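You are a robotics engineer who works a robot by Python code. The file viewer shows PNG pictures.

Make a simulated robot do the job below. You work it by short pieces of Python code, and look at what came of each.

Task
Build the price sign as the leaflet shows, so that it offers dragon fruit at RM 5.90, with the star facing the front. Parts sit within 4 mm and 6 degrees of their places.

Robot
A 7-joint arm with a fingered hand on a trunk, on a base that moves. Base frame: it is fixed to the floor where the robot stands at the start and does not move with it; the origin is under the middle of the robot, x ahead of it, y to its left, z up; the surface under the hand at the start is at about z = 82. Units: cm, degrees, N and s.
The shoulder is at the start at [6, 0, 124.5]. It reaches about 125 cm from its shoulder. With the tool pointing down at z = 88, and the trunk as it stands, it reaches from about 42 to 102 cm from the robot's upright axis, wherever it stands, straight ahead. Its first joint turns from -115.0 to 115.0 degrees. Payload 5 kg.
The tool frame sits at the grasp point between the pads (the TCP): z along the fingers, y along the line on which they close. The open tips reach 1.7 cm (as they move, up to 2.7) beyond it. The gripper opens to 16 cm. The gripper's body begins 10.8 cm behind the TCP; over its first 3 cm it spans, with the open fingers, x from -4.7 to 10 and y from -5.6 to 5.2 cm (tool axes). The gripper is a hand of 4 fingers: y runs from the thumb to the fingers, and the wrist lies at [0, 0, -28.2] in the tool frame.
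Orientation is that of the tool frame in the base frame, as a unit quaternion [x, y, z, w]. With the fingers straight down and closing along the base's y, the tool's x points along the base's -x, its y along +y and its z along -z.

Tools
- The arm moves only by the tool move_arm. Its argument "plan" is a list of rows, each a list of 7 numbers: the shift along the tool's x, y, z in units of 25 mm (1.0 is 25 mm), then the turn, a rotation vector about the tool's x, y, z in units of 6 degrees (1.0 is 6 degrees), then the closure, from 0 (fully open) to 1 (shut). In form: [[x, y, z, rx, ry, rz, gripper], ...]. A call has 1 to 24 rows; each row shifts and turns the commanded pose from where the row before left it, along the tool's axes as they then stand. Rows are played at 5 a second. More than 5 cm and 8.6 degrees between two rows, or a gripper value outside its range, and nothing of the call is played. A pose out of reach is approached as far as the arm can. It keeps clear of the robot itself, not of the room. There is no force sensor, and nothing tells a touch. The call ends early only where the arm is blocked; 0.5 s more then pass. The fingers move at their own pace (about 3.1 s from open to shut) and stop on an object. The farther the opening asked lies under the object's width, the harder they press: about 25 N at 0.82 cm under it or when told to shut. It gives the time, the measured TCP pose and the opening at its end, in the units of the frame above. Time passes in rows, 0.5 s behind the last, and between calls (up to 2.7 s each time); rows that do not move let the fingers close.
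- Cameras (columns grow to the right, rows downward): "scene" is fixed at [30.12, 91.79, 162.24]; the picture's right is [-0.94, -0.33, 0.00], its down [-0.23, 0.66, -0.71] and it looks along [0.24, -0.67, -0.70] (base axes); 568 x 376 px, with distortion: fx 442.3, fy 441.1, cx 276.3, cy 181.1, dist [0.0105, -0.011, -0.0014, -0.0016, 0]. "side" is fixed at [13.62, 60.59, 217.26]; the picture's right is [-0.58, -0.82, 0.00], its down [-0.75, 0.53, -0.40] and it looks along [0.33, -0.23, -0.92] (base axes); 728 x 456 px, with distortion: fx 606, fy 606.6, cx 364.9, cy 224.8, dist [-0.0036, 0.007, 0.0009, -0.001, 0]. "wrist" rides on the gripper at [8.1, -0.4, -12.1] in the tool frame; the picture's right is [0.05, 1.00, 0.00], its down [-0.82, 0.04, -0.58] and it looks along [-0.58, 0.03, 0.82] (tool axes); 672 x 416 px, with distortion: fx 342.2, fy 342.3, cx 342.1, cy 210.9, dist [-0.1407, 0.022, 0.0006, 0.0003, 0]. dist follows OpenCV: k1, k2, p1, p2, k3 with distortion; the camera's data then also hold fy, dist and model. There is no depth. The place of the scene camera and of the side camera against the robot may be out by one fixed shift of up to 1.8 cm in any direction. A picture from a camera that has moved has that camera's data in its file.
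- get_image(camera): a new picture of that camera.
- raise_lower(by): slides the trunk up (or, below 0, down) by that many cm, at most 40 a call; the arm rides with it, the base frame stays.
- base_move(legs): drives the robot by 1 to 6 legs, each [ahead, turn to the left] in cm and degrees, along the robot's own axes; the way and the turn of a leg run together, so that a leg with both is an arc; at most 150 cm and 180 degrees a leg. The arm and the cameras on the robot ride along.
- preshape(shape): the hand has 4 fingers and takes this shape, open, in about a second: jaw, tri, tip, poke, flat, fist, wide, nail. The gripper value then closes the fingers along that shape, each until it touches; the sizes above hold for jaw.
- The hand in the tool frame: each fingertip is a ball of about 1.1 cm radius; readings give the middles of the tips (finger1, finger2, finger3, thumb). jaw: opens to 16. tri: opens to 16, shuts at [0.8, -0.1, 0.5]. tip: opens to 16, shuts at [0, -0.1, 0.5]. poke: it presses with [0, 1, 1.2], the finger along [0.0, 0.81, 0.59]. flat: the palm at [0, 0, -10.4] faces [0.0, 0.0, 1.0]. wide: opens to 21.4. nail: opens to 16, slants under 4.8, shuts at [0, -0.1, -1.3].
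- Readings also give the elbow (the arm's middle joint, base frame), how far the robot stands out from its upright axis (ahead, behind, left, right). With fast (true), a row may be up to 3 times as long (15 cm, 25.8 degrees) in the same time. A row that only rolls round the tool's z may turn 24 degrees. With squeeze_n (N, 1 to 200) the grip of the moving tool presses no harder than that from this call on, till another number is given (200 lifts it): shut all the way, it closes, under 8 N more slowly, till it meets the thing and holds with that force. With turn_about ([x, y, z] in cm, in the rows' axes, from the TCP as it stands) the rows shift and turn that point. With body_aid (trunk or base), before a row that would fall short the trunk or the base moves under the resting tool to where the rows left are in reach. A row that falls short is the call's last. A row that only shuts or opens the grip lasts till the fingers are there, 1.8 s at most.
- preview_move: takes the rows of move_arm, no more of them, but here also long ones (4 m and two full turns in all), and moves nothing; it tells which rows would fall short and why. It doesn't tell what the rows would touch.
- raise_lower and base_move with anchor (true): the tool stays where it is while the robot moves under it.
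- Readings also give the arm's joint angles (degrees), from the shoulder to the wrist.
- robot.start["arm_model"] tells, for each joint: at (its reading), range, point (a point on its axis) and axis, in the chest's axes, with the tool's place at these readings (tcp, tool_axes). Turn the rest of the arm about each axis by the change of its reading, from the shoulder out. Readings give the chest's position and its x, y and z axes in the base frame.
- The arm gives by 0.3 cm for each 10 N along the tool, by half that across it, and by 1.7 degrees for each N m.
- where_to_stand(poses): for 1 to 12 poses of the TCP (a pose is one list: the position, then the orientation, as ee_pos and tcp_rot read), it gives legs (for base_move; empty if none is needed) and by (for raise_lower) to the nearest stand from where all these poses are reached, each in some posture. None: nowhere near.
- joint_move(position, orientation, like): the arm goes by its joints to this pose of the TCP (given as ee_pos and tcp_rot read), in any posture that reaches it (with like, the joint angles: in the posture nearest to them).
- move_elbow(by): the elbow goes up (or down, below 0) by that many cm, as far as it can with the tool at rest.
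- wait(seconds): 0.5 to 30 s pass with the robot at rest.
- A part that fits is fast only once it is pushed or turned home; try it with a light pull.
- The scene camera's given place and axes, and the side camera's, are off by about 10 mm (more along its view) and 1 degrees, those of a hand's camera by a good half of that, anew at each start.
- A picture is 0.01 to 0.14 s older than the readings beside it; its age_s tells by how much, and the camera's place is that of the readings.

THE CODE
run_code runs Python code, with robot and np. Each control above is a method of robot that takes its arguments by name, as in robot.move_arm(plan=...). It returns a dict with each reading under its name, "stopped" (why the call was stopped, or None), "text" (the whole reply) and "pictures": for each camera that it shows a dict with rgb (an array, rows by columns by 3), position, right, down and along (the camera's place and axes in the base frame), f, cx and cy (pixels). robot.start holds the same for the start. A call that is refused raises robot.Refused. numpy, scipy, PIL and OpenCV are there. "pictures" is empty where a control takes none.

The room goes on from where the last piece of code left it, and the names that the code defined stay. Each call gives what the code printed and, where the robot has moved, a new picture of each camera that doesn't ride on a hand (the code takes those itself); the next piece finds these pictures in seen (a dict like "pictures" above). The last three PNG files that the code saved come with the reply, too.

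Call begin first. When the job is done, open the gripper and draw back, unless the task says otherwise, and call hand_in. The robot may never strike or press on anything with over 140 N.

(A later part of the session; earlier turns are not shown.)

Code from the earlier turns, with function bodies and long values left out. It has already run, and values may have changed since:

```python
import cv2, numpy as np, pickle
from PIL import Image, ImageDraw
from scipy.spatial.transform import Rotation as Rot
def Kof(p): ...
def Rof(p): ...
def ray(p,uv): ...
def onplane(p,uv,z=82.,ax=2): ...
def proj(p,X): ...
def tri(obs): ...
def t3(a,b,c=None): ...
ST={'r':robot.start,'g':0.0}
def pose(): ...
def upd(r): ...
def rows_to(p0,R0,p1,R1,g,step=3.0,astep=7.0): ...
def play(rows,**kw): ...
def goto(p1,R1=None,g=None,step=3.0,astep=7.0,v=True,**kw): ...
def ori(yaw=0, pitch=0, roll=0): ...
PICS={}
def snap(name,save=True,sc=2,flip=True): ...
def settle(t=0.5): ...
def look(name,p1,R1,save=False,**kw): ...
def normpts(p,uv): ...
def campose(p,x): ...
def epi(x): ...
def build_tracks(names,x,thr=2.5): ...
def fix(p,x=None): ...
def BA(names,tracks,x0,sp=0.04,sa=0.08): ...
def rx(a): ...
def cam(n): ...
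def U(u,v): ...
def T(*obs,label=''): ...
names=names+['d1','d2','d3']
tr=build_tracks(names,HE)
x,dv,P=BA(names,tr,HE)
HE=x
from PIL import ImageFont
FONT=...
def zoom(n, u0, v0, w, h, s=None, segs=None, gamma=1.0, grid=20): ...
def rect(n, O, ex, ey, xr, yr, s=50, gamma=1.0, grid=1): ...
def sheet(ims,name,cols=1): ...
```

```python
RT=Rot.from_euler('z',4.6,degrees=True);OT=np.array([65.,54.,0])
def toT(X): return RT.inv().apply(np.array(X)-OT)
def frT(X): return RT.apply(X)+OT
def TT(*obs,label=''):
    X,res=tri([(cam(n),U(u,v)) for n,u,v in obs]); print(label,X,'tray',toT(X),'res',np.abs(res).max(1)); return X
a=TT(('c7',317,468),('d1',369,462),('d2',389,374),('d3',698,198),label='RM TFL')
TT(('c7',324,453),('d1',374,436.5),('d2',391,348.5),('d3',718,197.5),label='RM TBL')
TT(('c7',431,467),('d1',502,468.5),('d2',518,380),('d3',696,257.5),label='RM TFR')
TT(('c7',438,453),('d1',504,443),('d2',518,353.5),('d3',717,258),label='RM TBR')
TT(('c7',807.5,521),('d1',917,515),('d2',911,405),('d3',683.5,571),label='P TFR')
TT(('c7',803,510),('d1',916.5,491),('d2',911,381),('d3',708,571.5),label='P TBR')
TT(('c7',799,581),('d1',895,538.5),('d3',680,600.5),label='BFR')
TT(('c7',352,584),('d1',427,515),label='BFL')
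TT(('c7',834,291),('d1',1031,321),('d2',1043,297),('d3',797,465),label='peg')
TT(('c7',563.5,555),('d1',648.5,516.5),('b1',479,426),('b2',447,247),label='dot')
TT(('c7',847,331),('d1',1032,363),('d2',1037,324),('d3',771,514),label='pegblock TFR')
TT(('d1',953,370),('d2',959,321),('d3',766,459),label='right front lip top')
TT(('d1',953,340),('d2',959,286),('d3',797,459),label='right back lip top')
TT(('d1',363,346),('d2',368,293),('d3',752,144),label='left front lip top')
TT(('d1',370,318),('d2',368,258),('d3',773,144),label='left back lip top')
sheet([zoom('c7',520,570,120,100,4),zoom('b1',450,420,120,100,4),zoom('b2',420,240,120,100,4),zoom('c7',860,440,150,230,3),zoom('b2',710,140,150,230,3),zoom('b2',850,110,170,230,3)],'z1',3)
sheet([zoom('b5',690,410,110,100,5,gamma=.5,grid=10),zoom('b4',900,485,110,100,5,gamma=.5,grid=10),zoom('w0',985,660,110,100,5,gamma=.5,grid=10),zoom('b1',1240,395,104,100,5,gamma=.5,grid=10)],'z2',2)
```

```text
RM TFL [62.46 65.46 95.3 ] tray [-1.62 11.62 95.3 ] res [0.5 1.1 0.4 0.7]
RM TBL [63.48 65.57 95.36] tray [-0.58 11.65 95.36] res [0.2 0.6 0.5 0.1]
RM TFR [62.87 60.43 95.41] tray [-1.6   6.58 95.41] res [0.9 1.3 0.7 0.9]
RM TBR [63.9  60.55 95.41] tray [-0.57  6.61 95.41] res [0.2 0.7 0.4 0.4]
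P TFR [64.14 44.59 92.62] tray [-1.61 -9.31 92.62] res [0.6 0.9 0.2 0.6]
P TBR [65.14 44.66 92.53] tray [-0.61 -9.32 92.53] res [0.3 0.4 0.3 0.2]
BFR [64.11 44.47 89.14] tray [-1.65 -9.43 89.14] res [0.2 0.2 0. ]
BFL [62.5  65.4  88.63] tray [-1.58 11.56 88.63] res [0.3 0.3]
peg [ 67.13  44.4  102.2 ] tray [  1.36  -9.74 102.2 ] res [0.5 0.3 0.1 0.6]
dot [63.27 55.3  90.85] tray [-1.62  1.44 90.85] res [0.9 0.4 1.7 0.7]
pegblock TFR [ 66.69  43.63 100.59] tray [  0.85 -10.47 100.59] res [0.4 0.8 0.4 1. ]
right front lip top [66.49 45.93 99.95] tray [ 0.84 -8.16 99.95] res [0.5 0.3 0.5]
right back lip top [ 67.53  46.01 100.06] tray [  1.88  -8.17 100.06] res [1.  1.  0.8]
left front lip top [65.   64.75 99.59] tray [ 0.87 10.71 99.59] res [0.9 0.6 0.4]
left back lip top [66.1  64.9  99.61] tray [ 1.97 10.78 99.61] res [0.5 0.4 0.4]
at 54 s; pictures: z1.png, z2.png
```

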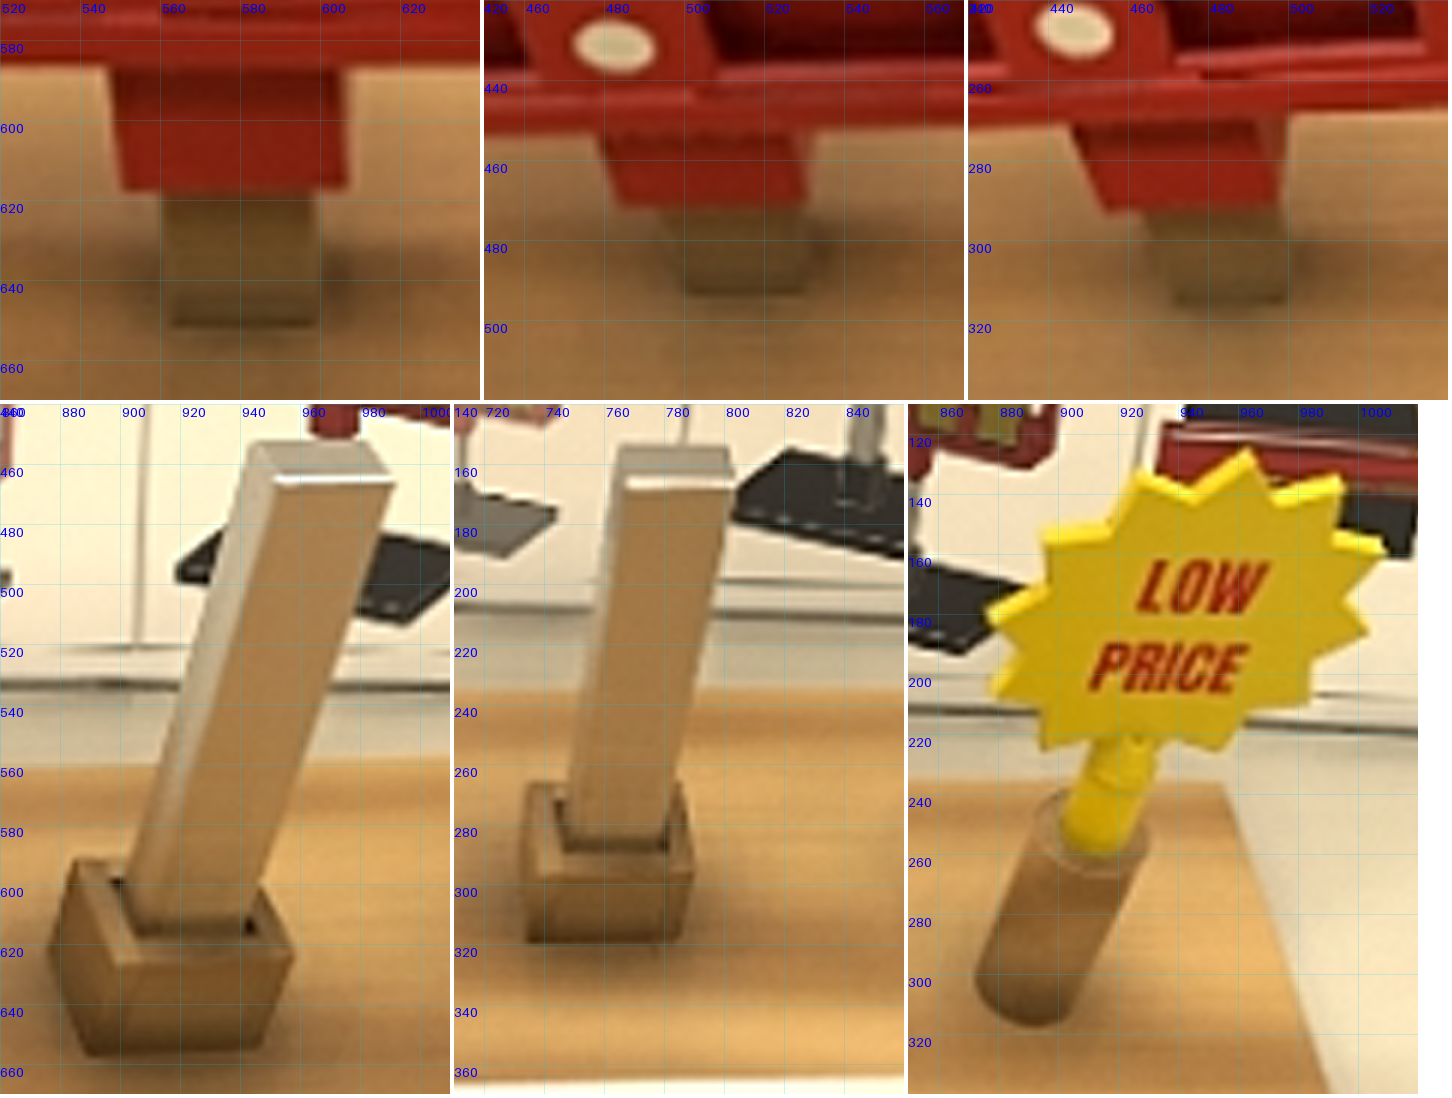

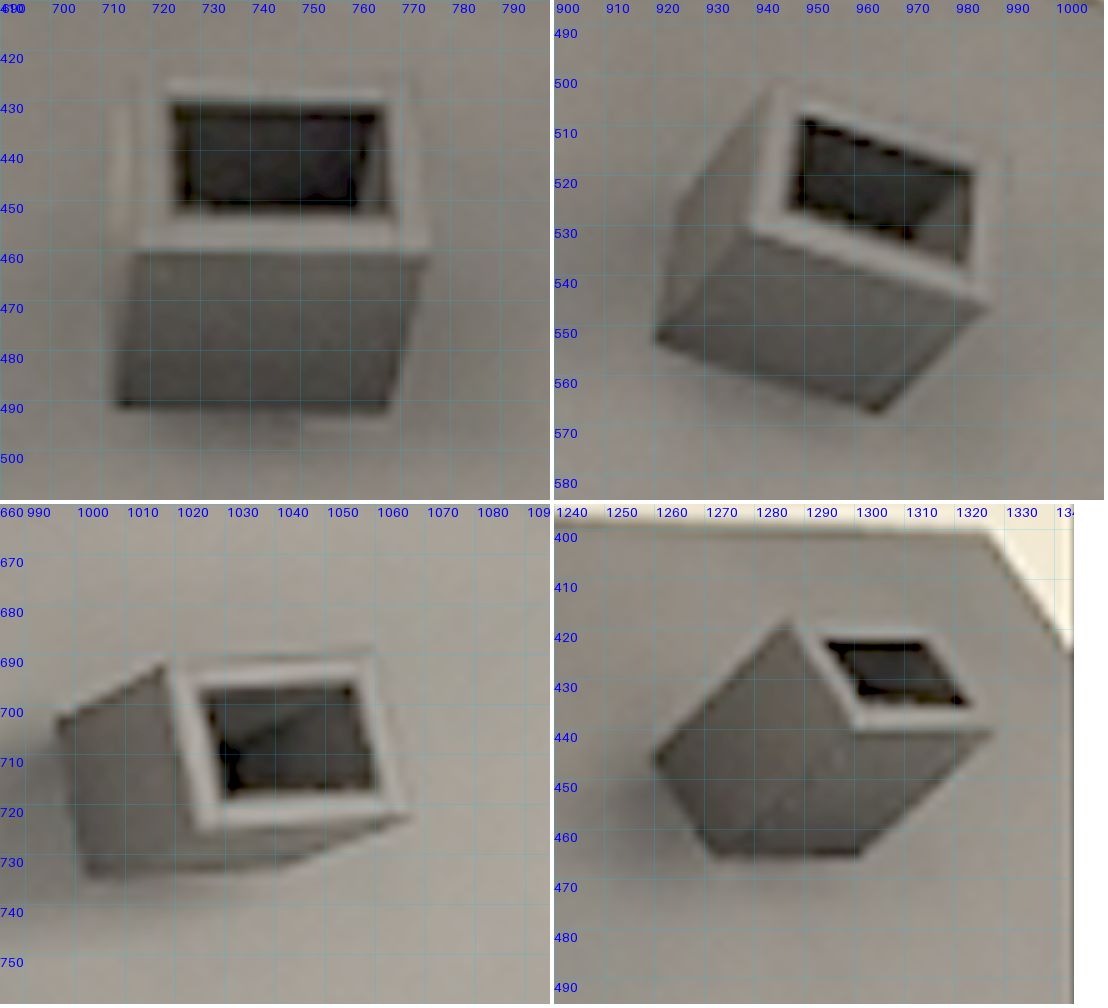

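```python
TT(('b5',724,430),('b4',948.5,507.5),('w0',1024.5,697),('b1',1293,422),label='hole BL')
TT(('b5',767.5,431),('b4',984,519),('w0',1056.5,695),('b1',1314.5,422.5),label='hole BR')
TT(('b5',724,452.5),('b4',945.5,527.5),('w0',1029.5,719.5),('b1',1301.5,434),label='hole FL')
TT(('b5',769,453),('b4',982.5,539.5),('w0',1060.5,717.5),('b1',1324,435.5),label='hole FR')
TT(('b5',716.5,460),('b4',939,531.5),('w0',1024,725.5),('b1',1300,440),label='outer FL')
TT(('b5',776,461),('b4',987.5,546.5),('w0',1068,722.5),('b1',1328,440.5),label='outer FR')
TT(('b5',712.5,491.5),('b4',919.5,553.5),('w0',1002,735),('b1',1271.5,465.5),label='foot FL')
TT(('c7',550.5,617.5),('b1',484,471.5),('b2',454,293),label='sleeve BFL')
TT(('c7',607,617),('b1',531,472),('b2',497,291.5),label='sleeve BFR')
TT(('c7',562.5,652),('b1',499.5,493.5),('b2',471,316.5),label='stub FL')
TT(('c7',598.5,651.5),('b1',530,493.5),('b2',499,315.5),label='stub FR')
TT(('c7',951,465.5),('b2',766.5,166.5),('c2',992,304),('c3',543,359),('d3',715,732),label='post TFL')
TT(('c7',991.5,465),('b2',803.5,166),('c2',1032,303),('c3',586,358),('d3',713,790),label='post TFR')
TT(('c7',943,452),('b2',764.5,153.5),('c2',992,282),('c3',544,334),('d3',746,731),label='post TBL')
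TT(('c7',980,451.5),('b2',801,153.5),('c2',1030,281),('c3',586,333),('d3',746,790),label='post TBR')
TT(('c7',889,657),('b2',734,319.5),label='holder foot FL')
TT(('c7',899,626),('b2',737.5,297),label='holder top FL')
TT(('b2',963,127),('b1',1012,314),('c3',779,328),('b4',452,264),label='star top')
TT(('b2',876,181),('b1',926,367),('c3',684,349),label='star left')
TT(('b2',667,371),('b1',719,579),('c7',899,712),('c2',873,546),('c3',443,598),('d2',918,633),('d3',448,582),label='card TL')
TT(('b1',1137,564),('c2',1237,523),('c3',857,592),('d2',1298,629),('b4',432,538),label='card TR')
sheet([zoom('b2',260,520,430,120,3.2),zoom('b2',680,520,430,120,3.2),zoom('c3',90,660,430,100,3.2),zoom('c3',450,660,430,100,3.2)],'z1')
```

```text
hole BL [70.58  1.21 86.49] tray [  1.33 -53.06  86.49] res [0.3 0.3 0.3 0.2]
hole BR [70.67 -0.86 86.46] tray [  1.25 -55.14  86.46] res [0.3 0.5 0.2 0.2]
hole FL [69.3   1.21 86.57] tray [  0.05 -52.96  86.57] res [0.3 0.5 0.4 0.6]
hole FR [69.38 -0.88 86.52] tray [ -0.04 -55.05  86.52] res [0.4 0.4 0.5 0.2]
outer FL [68.95  1.51 86.44] tray [ -0.27 -52.63  86.44] res [0.2 0.3 0.4 0.1]
outer FR [69.1  -1.26 86.38] tray [ -0.35 -55.41  86.38] res [0.3 0.1 0.4 0.3]
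foot FL [68.98  1.53 83.35] tray [ -0.24 -52.62  83.35] res [0.3 0.1 0.3 0.2]
sleeve BFL [64.11 56.32 85.74] tray [-0.71  2.38 85.74] res [0.2 0.1 0.1]
sleeve BFR [63.99 53.45 86.16] tray [-1.05 -0.47 86.16] res [0.3 0.3 0. ]
stub FL [64.45 55.95 82.88] tray [-0.39  1.99 82.88] res [0.3 0.1 0.3]
stub FR [64.51 54.03 83.02] tray [-0.48  0.07 83.02] res [0.2 0.3 0.3]
post TFL [65.92 38.06 94.73] tray [ -0.36 -15.96  94.73] res [0.3 0.5 0.4 0.5 1.6]
post TFR [66.05 36.14 94.78] tray [ -0.39 -17.89  94.78] res [0.1 0.5 0.4 0.6 1. ]
post TBL [66.98 38.13 94.76] tray [  0.7  -15.98  94.76] res [0.3 0.3 0.5 0.3 0.1]
post TBR [67.14 36.23 94.76] tray [  0.71 -17.88  94.76] res [0.7 0.1 0.3 0.2 0.3]
holder foot FL [65.01 38.7  83.03] tray [ -1.22 -15.25  83.03] res [0.1 0.1]
holder top FL [64.93 38.72 85.45] tray [ -1.29 -15.23  85.45] res [0.2 0.2]
star top [67.39 28.2  96.96] tray [  0.31 -25.91  96.96] res [0.5 3.3 3.3 0.4]
star left [66.93 31.9  93.36] tray [  0.15 -22.18  93.36] res [0.4 1.3 1.1]
card TL [54.55 42.75 92.47] tray [-11.32 -10.38  92.47] res [0.8 3.  0.6 0.4 0.8 0.2 1.6]
card TR [56.12 23.27 92.39] tray [-11.32 -29.92  92.39] res [2.7 0.5 2.2 0.8 1.4]
at 54 s; pictures: z1.png
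```

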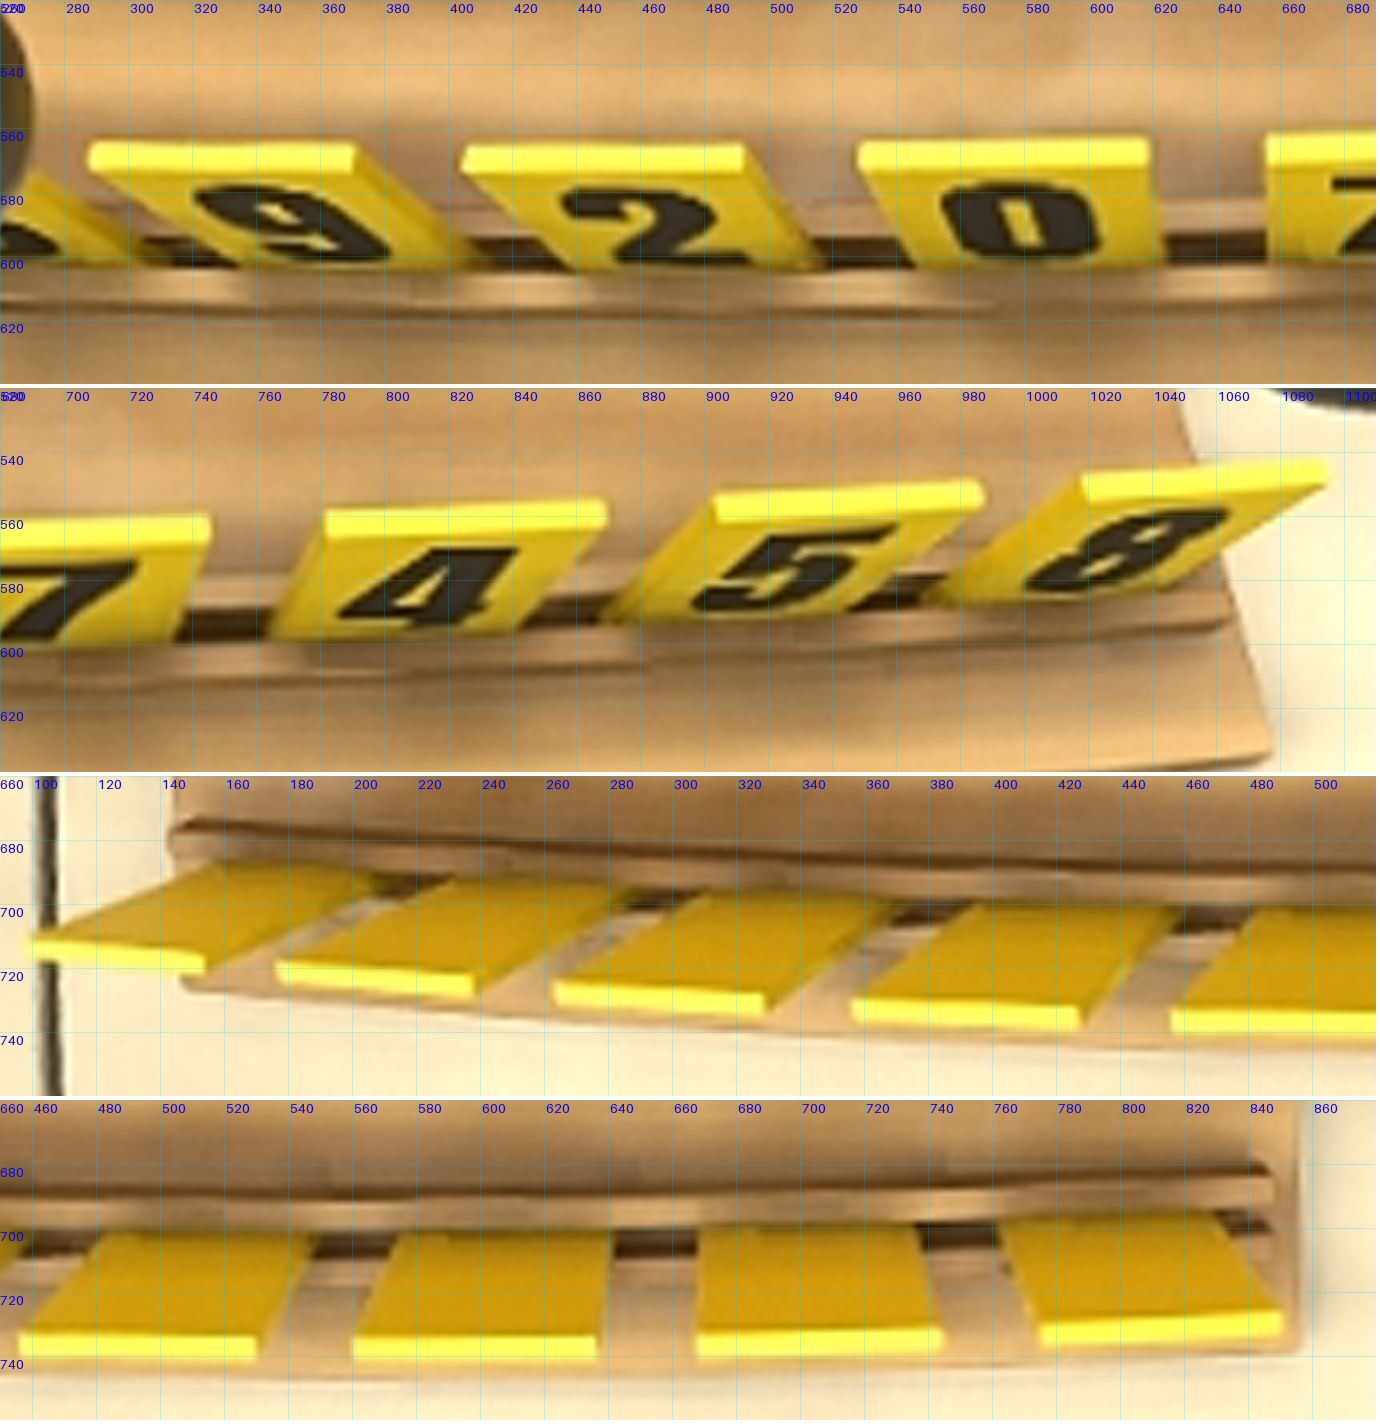

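```python
TT(('b2',288,569),('c3',176,720.5),label='9 L');TT(('b2',371,570),('c3',238,725.5),label='9 R')
TT(('b2',528,569),('c3',356,733),label='0 L');TT(('b2',619,568),('c3',428,735.5),label='0 R')
TT(('b2',902,558),('c3',668,737),label='5 L');TT(('b2',987,553),('c3',745,734.5),label='5 R')
TT(('b2',545,603),('c3',394,701),label='0 slot L (rough)')
def grip(g,n=1,**kw):
    ST['g']=g; r=play([[0,0,0,0,0,0,g]]*n,**kw); return r
goto([62,25,114],ori(4.6,0,-90),v=False)
goto([62,10,108],ori(4.6,0,-90),v=False)
r=upd(robot.preshape(shape='tip'));print(r['fingertips'],r['grip_width'])
for g in (0.5,0.7,0.8,0.9,1.0):
    r=grip(g,2);print(g,r['fingertips'],r['grip_width'])
    if g in (0.8,1.0): snap('e%d'%(g*10))
```

```text
9 L [45.21 59.55 88.95] tray [-19.28   7.12  88.95] res [0.5 0.4]
9 R [45.51 55.53 88.92] tray [-19.3    3.09  88.92] res [0.2 0.2]
0 L [46.07 48.37 89.  ] tray [-19.32  -4.09  89.  ] res [0.1 0.1]
0 R [46.38 44.35 88.93] tray [-19.33  -8.13  88.93] res [0.1 0.1]
5 L [47.38 31.64 88.95] tray [-19.35 -20.88  88.95] res [0.4 0.3]
5 R [47.72 27.62 89.02] tray [-19.34 -24.91  89.02] res [0. 0.]
0 slot L (rough) [46.02 48.49 83.35] tray [-19.36  -3.97  83.35] res [0.5 0.5]
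[[3.04, 12.34, -1.34], [-0.03, 8.96, 0.64], [-3.06, 12.24, -1.3], [-0.01, -9.24, 0.39]] 15.99
0.5 [[3.04, 12.34, -1.34], [-0.02, 4.98, 0.68], [-3.06, 12.24, -1.3], [0.04, -5.47, 0.38]] 8.01
0.7 [[2.93, 12.47, -1.53], [0.06, 3.24, 0.6], [-3.06, 12.47, -1.44], [-0.05, -3.72, 0.42]] 4.68
0.8 [[2.93, 12.47, -1.53], [0.04, 2.61, 0.59], [-3.06, 12.47, -1.44], [0.02, -2.9, 0.39]] 3.24
0.9 [[2.93, 12.47, -1.53], [0.0, 1.71, 0.67], [-3.06, 12.47, -1.44], [-0.04, -2.07, 0.37]] 1.67
1.0 [[3.0, 11.7, -0.76], [0.0, 0.73, 0.63], [-3.05, 11.72, -0.8], [0.0, -0.95, 0.28]] 0.0
at 66 s; pictures: scene, side, e8.png, e10.png
```

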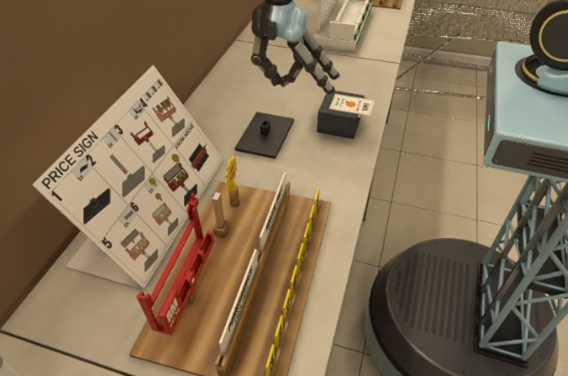

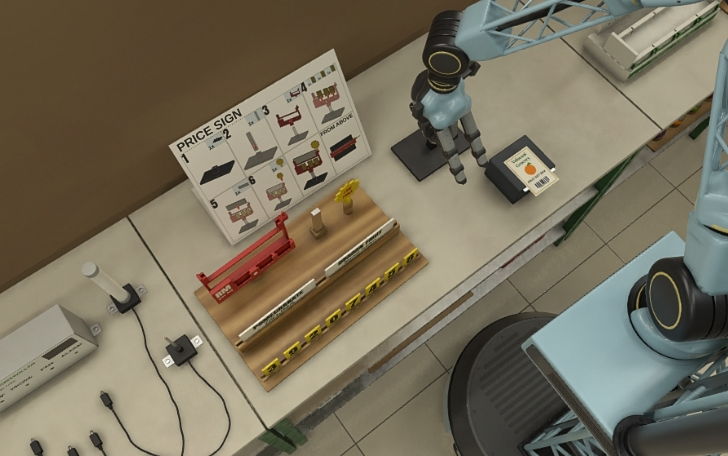

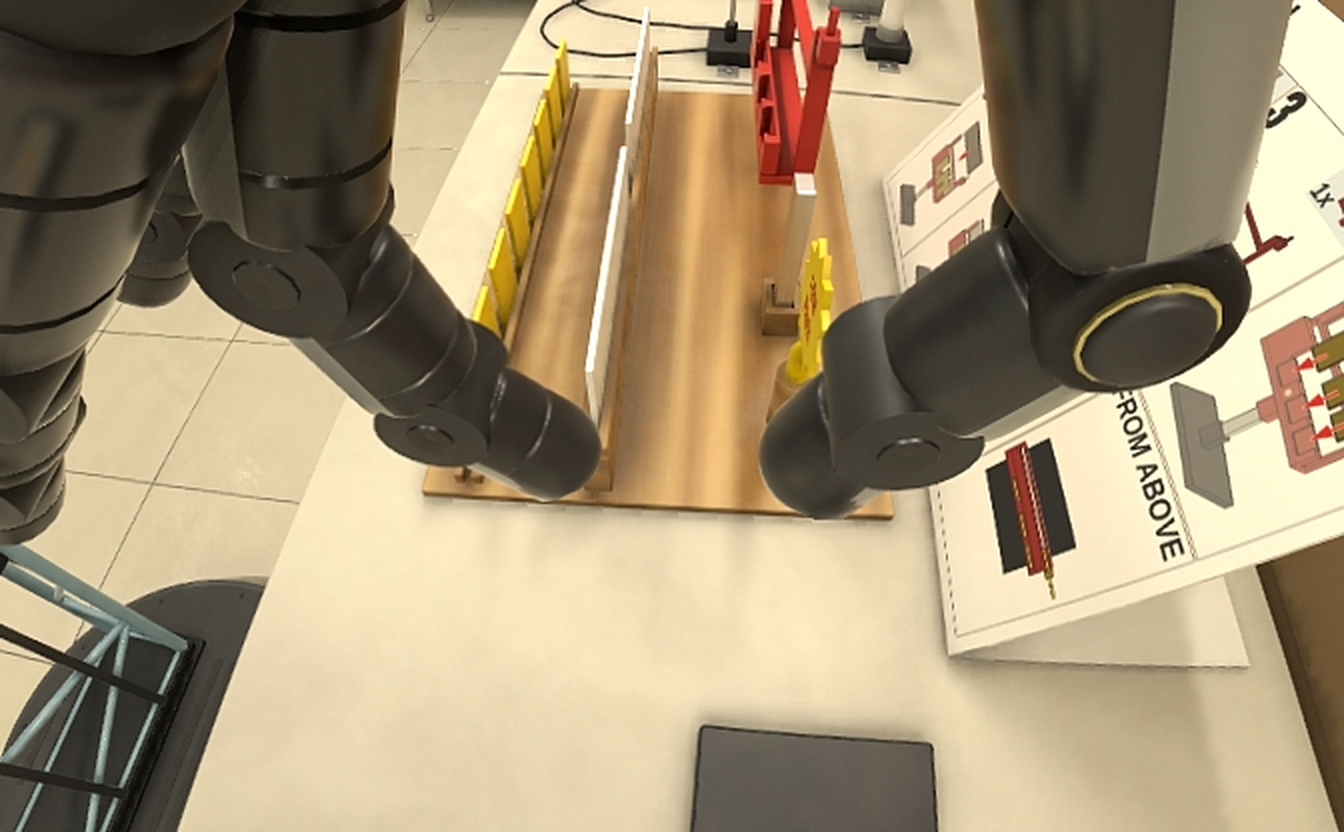

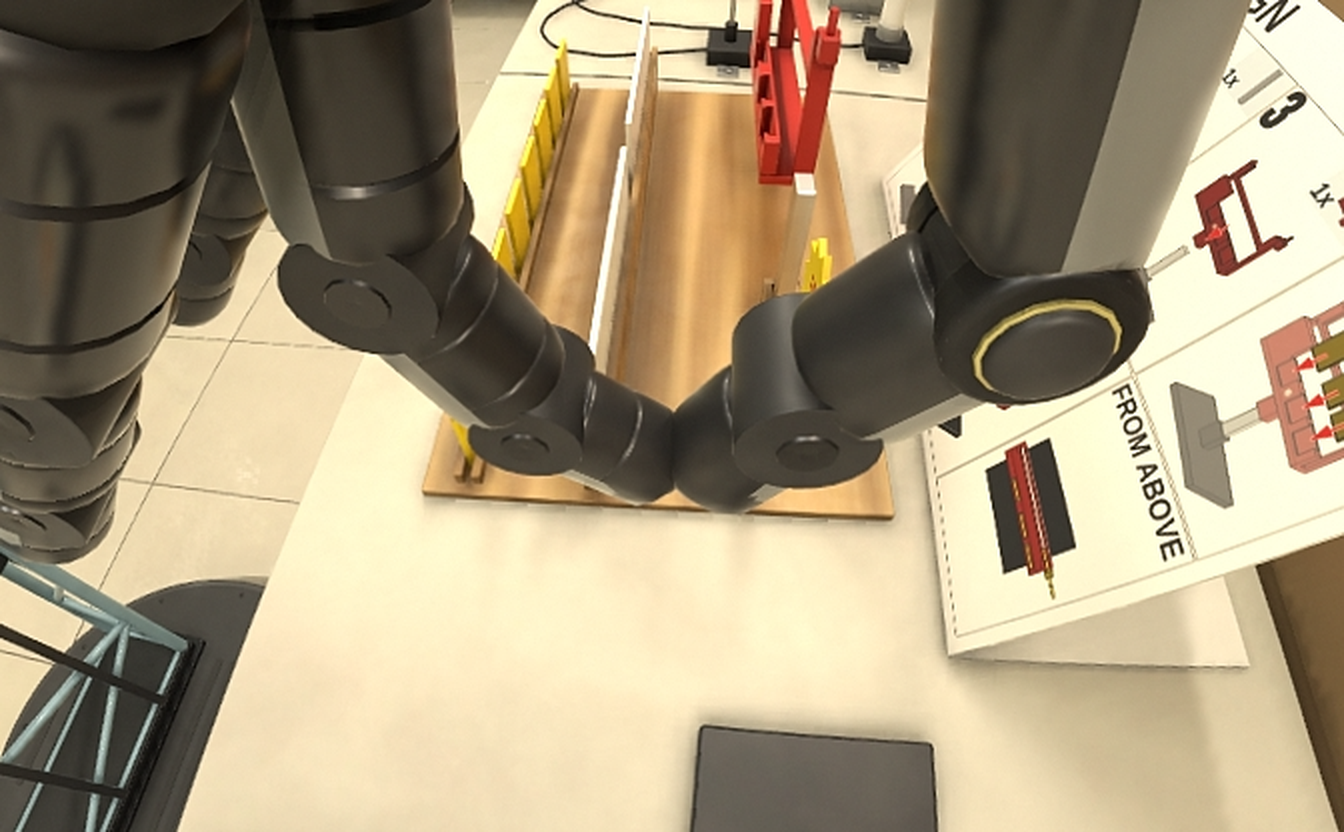

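```python
def camtool(n):
    p=cam(n);q=dict(p);Ri=p['R'].inv()
    q['position']=Ri.apply(p['position']-p['tcp'])
    for k in('right','down','along'):q[k]=Ri.apply(p[k])
    return q
for n,pts in (('e8',[(430,433),(267,288),(913,455),(1148,335)]),('e10',[(525,447),(356,303),(808,451),(1048,351)])):
    q=camtool(n);print(n,q['position'],PICS[n]['tips'][[1,3]].ravel())
    for u,v in pts: print([onplane(q,U(u,v),x_,0) for x_ in (1.0,1.3)])
# bar and pockets
TT(('c7',360,421),('d1',410,392),('d2',420,311),('d3',745,203),label='bar top front-left')
TT(('c7',775,417),('d1',911,414),('d2',911,332),label='bar top front-right')
ex=RT.apply([0,-1,0]);ez=np.array([0,0,1.])
sheet([rect('c7',frT([-1.61,0,0]),ex,ez,(-13,11),(87.5,97),58,gamma=.8),rect('c7',frT([0.72,0,0]),ex,ez,(-13,11),(94,103),58,gamma=.8)],'z1')
grip(0.85,2)
r=upd(robot.preshape(shape='tri'));print(r['fingertips'],r['grip_width'])
for g in (0.5,0.8,0.9,0.97):
    r=grip(g,2);print(g,r['fingertips'],r['grip_width'])
snap('e_tri')
r=upd(robot.preshape(shape='jaw'));print(r['fingertips'],r['grip_width'])
for g in (0.5,0.8,0.9,0.97):
    r=grip(g,2);print(g,r['fingertips'],r['grip_width'])
snap('e_jaw');
```

```text
e8 [  7.4    0.21 -11.54] [ 0.04  2.61  0.59  0.02 -2.9   0.39]
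[array([ 1.  ,  4.66, -1.37]), array([ 1.3 ,  4.45, -1.85])]
[array([ 1.  ,  6.13, -4.98]), array([ 1.3 ,  5.85, -5.29])]
[array([ 1.  , -3.95, -1.44]), array([ 1.3 , -3.76, -1.91])]
[array([ 1.  , -6.4 , -4.87]), array([ 1.3 , -6.09, -5.18])]
e10 [  7.4    0.21 -11.54] [ 0.    0.73  0.63  0.   -0.95  0.28]
[array([ 1.  ,  2.96, -1.07]), array([ 1.3 ,  2.83, -1.56])]
[array([ 1.  ,  4.85, -4.71]), array([ 1.3 ,  4.63, -5.03])]
[array([ 1.  , -2.08, -1.41]), array([ 1.3 , -1.97, -1.89])]
[array([ 1.  , -5.07, -4.39]), array([ 1.3 , -4.82, -4.72])]
bar top front-left [65.02 64.34 96.14] tray [ 0.85 10.31 96.14] res [1.  1.8 1.2 0.3]
bar top front-right [66.54 46.22 96.48] tray [ 0.91 -7.88 96.48] res [0.1 0.7 0.5]
[[3.03, 9.11, 0.73], [-0.03, 8.82, 0.71], [-2.95, 12.45, -1.41], [0.04, -9.03, 0.51]] 16.01
0.5 [[3.05, 5.01, 0.61], [0.08, 4.93, 0.74], [-2.95, 12.45, -1.41], [0.02, -5.32, 0.48]] 8.04
0.8 [[2.92, 2.52, 0.57], [0.04, 2.52, 0.58], [-3.03, 12.45, -1.36], [0.01, -2.84, 0.3]] 3.16
0.9 [[3.04, 1.94, 0.57], [-0.02, 1.76, 0.75], [-3.06, 12.4, -1.48], [0.06, -2.1, 0.43]] 1.5
0.97 [[3.0, 1.25, 0.57], [0.04, 1.2, 0.59], [-3.06, 12.4, -1.48], [-0.02, -1.36, 0.43]] 0.41
[[3.0, 8.23, 0.97], [-0.04, 8.62, 0.76], [-2.94, 9.27, 0.63], [0.03, -8.72, 0.56]] 15.98
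0.5 [[3.0, 4.97, 0.61], [-0.03, 4.98, 0.63], [-2.99, 4.88, 0.59], [0.02, -5.29, 0.37]] 7.96
0.8 [[3.04, 2.61, 0.69], [0.07, 2.63, 0.67], [-3.01, 2.71, 0.61], [-0.05, -2.98, 0.43]] 3.22
0.9 [[3.01, 1.89, 0.61], [0.04, 1.75, 0.6], [-3.02, 1.83, 0.57], [-0.08, -2.0, 0.43]] 1.72
0.97 [[3.03, 1.26, 0.6], [-0.02, 1.27, 0.6], [-2.97, 1.25, 0.6], [0.03, -1.44, 0.31]] 0.48
at 83 s; pictures: scene, side, z1.png, e_tri.png, e_jaw.png
```

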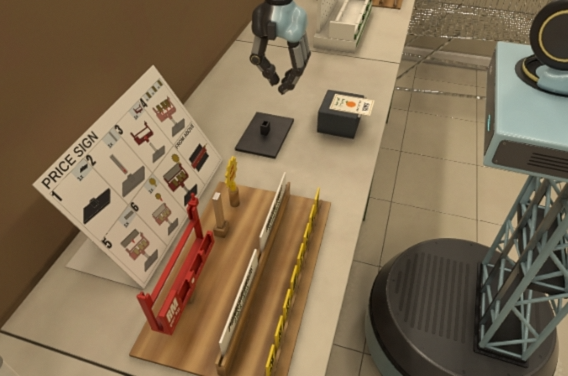

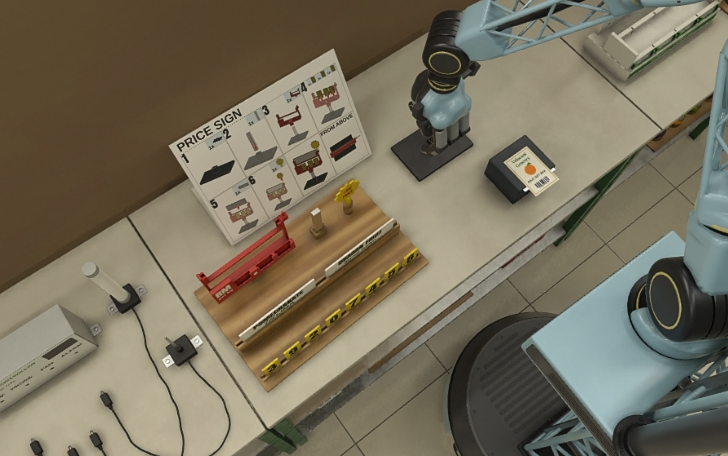

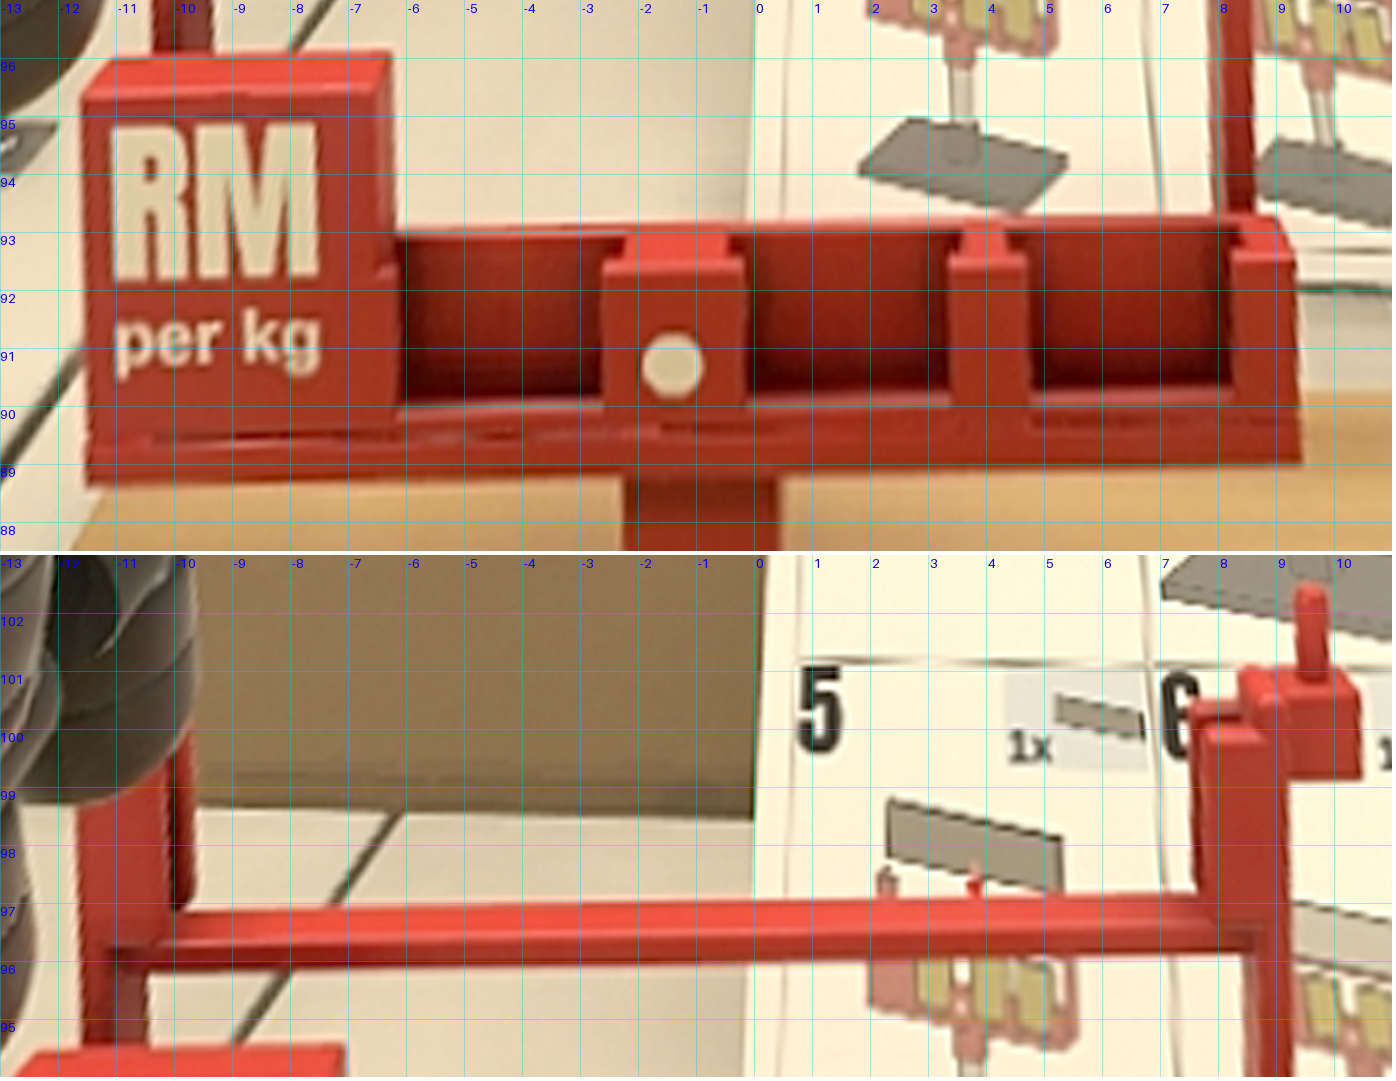

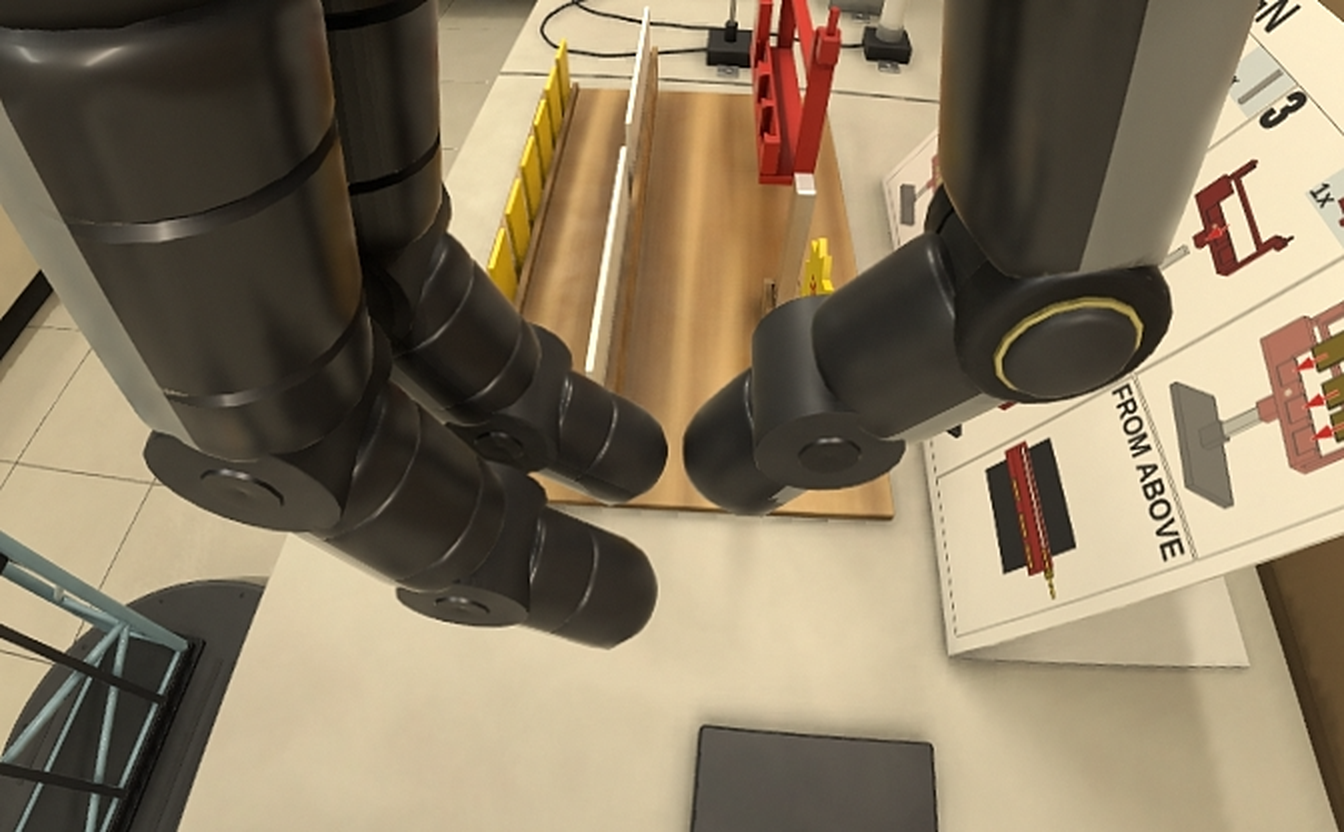

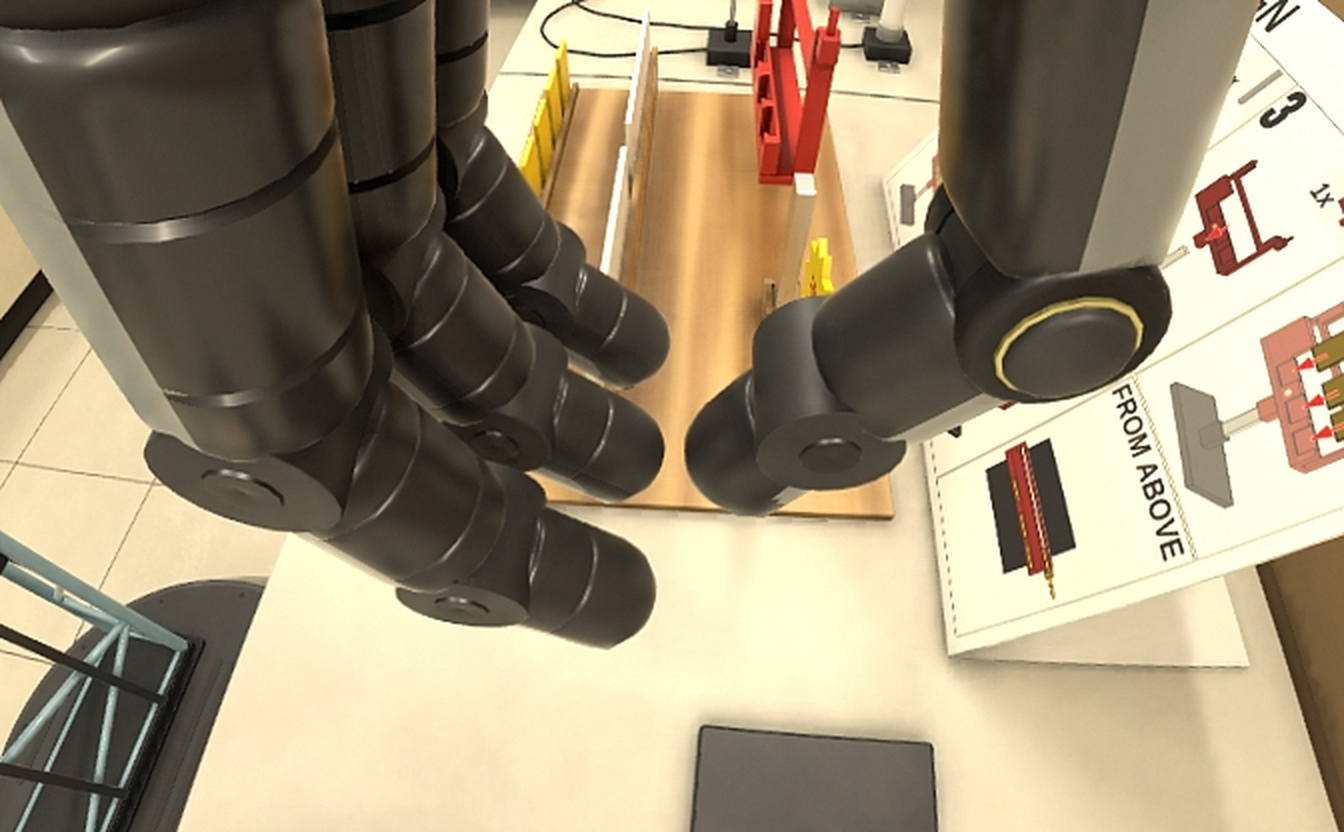

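```python
r=upd(robot.preshape(shape='tip'));grip(0.75,2)
def fine(p1,R1,tol=0.05,atol=0.25,n=4,v=True,**kw):
    for i in range(n):
        p,R=pose();e=np.linalg.norm(p-np.array(p1));a=np.degrees((R*R1.inv()).magnitude())
        if e<tol and a<atol:break
        r=goto(p1,R1,v=False,**kw)
        if r.get('stopped'):break
        if v>1: print('  ',pose()[0]-np.array(p1),np.degrees((pose()[1]*R1.inv()).as_rotvec()))
    p,R=pose()
    if v: print('at',p,'err',p-np.array(p1),'ang',np.degrees((R*R1.inv()).as_rotvec()),'w',ST['r']['grip_width'],'t',ST['r']['time_s'])
goto([66,2,108],ori(2,0,0),v=False)
goto([70,0,104],ori(2,3,90),v=False)
fine([70,0,98],ori(2,3,90),v=2,n=6,tol=0.02)
print(settle()['ee_pos'],ST['r']['joint angles'])
snap('f1')
for d in ([0.1,0,0],[0.1,0,0],[-0.1,0,0],[-0.1,0,0],[0,0.1,0],[0,0.1,0],[0,-0.1,0],[0,-0.1,0],[0,0,-.1],[0,0,-.1],[0,0,.1],[0,0,.1]):
    p,R=pose();goto(p+d,R,v=False);print(d,pose()[0])
fine([70,-2,92],ori(2,3,90));settle();snap('f2');
```

```text
[-0.03 -0.43 -0.15] [0.18 0.17 0.27]
   [0.07 0.14 0.09] [-0.45 -0.17 -0.23]
   [-0.15  0.01  0.1 ] [ 0.26 -0.08  0.36]
   [ 0.14  0.12 -0.24] [ 0.2   0.   -0.29]
   [-0.05  0.08  0.16] [ 0.2   0.   -0.29]
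   [ 0.04 -0.05  0.01] [-0.3  -0.17  0.18]
at [70.04 -0.05 98.01] err [ 0.04 -0.05  0.01] ang [-0.3  -0.17  0.18] w 3.96 t 97.0
[70.02, -0.05, 98.02] [0.9, 36.5, 1.1, 109.5, -1.7, 30.8, -0.9]
[0.1, 0, 0] [70.16 -0.08 97.81]
[0.1, 0, 0] [70.15 -0.07 97.82]
[-0.1, 0, 0] [70.12 -0.15 97.96]
[-0.1, 0, 0] [70.12 -0.15 97.96]
[0, 0.1, 0] [70.2  -0.02 97.92]
[0, 0.1, 0] [69.94  0.09 98.1 ]
[0, -0.1, 0] [69.95  0.08 98.09]
[0, -0.1, 0] [70.01 -0.14 98.02]
[0, 0, -0.1] [70.   -0.05 97.76]
[0, 0, -0.1] [69.96 -0.16 97.81]
[0, 0, 0.1] [69.98 -0.08 97.94]
[0, 0, 0.1] [70.   -0.08 97.92]
at [70.14 -1.81 92.25] err [0.14 0.19 0.25] ang [0.1  0.08 0.35] w 3.96 t 105.6
at 106 s; pictures: scene, side, f1.png, f2.png
```

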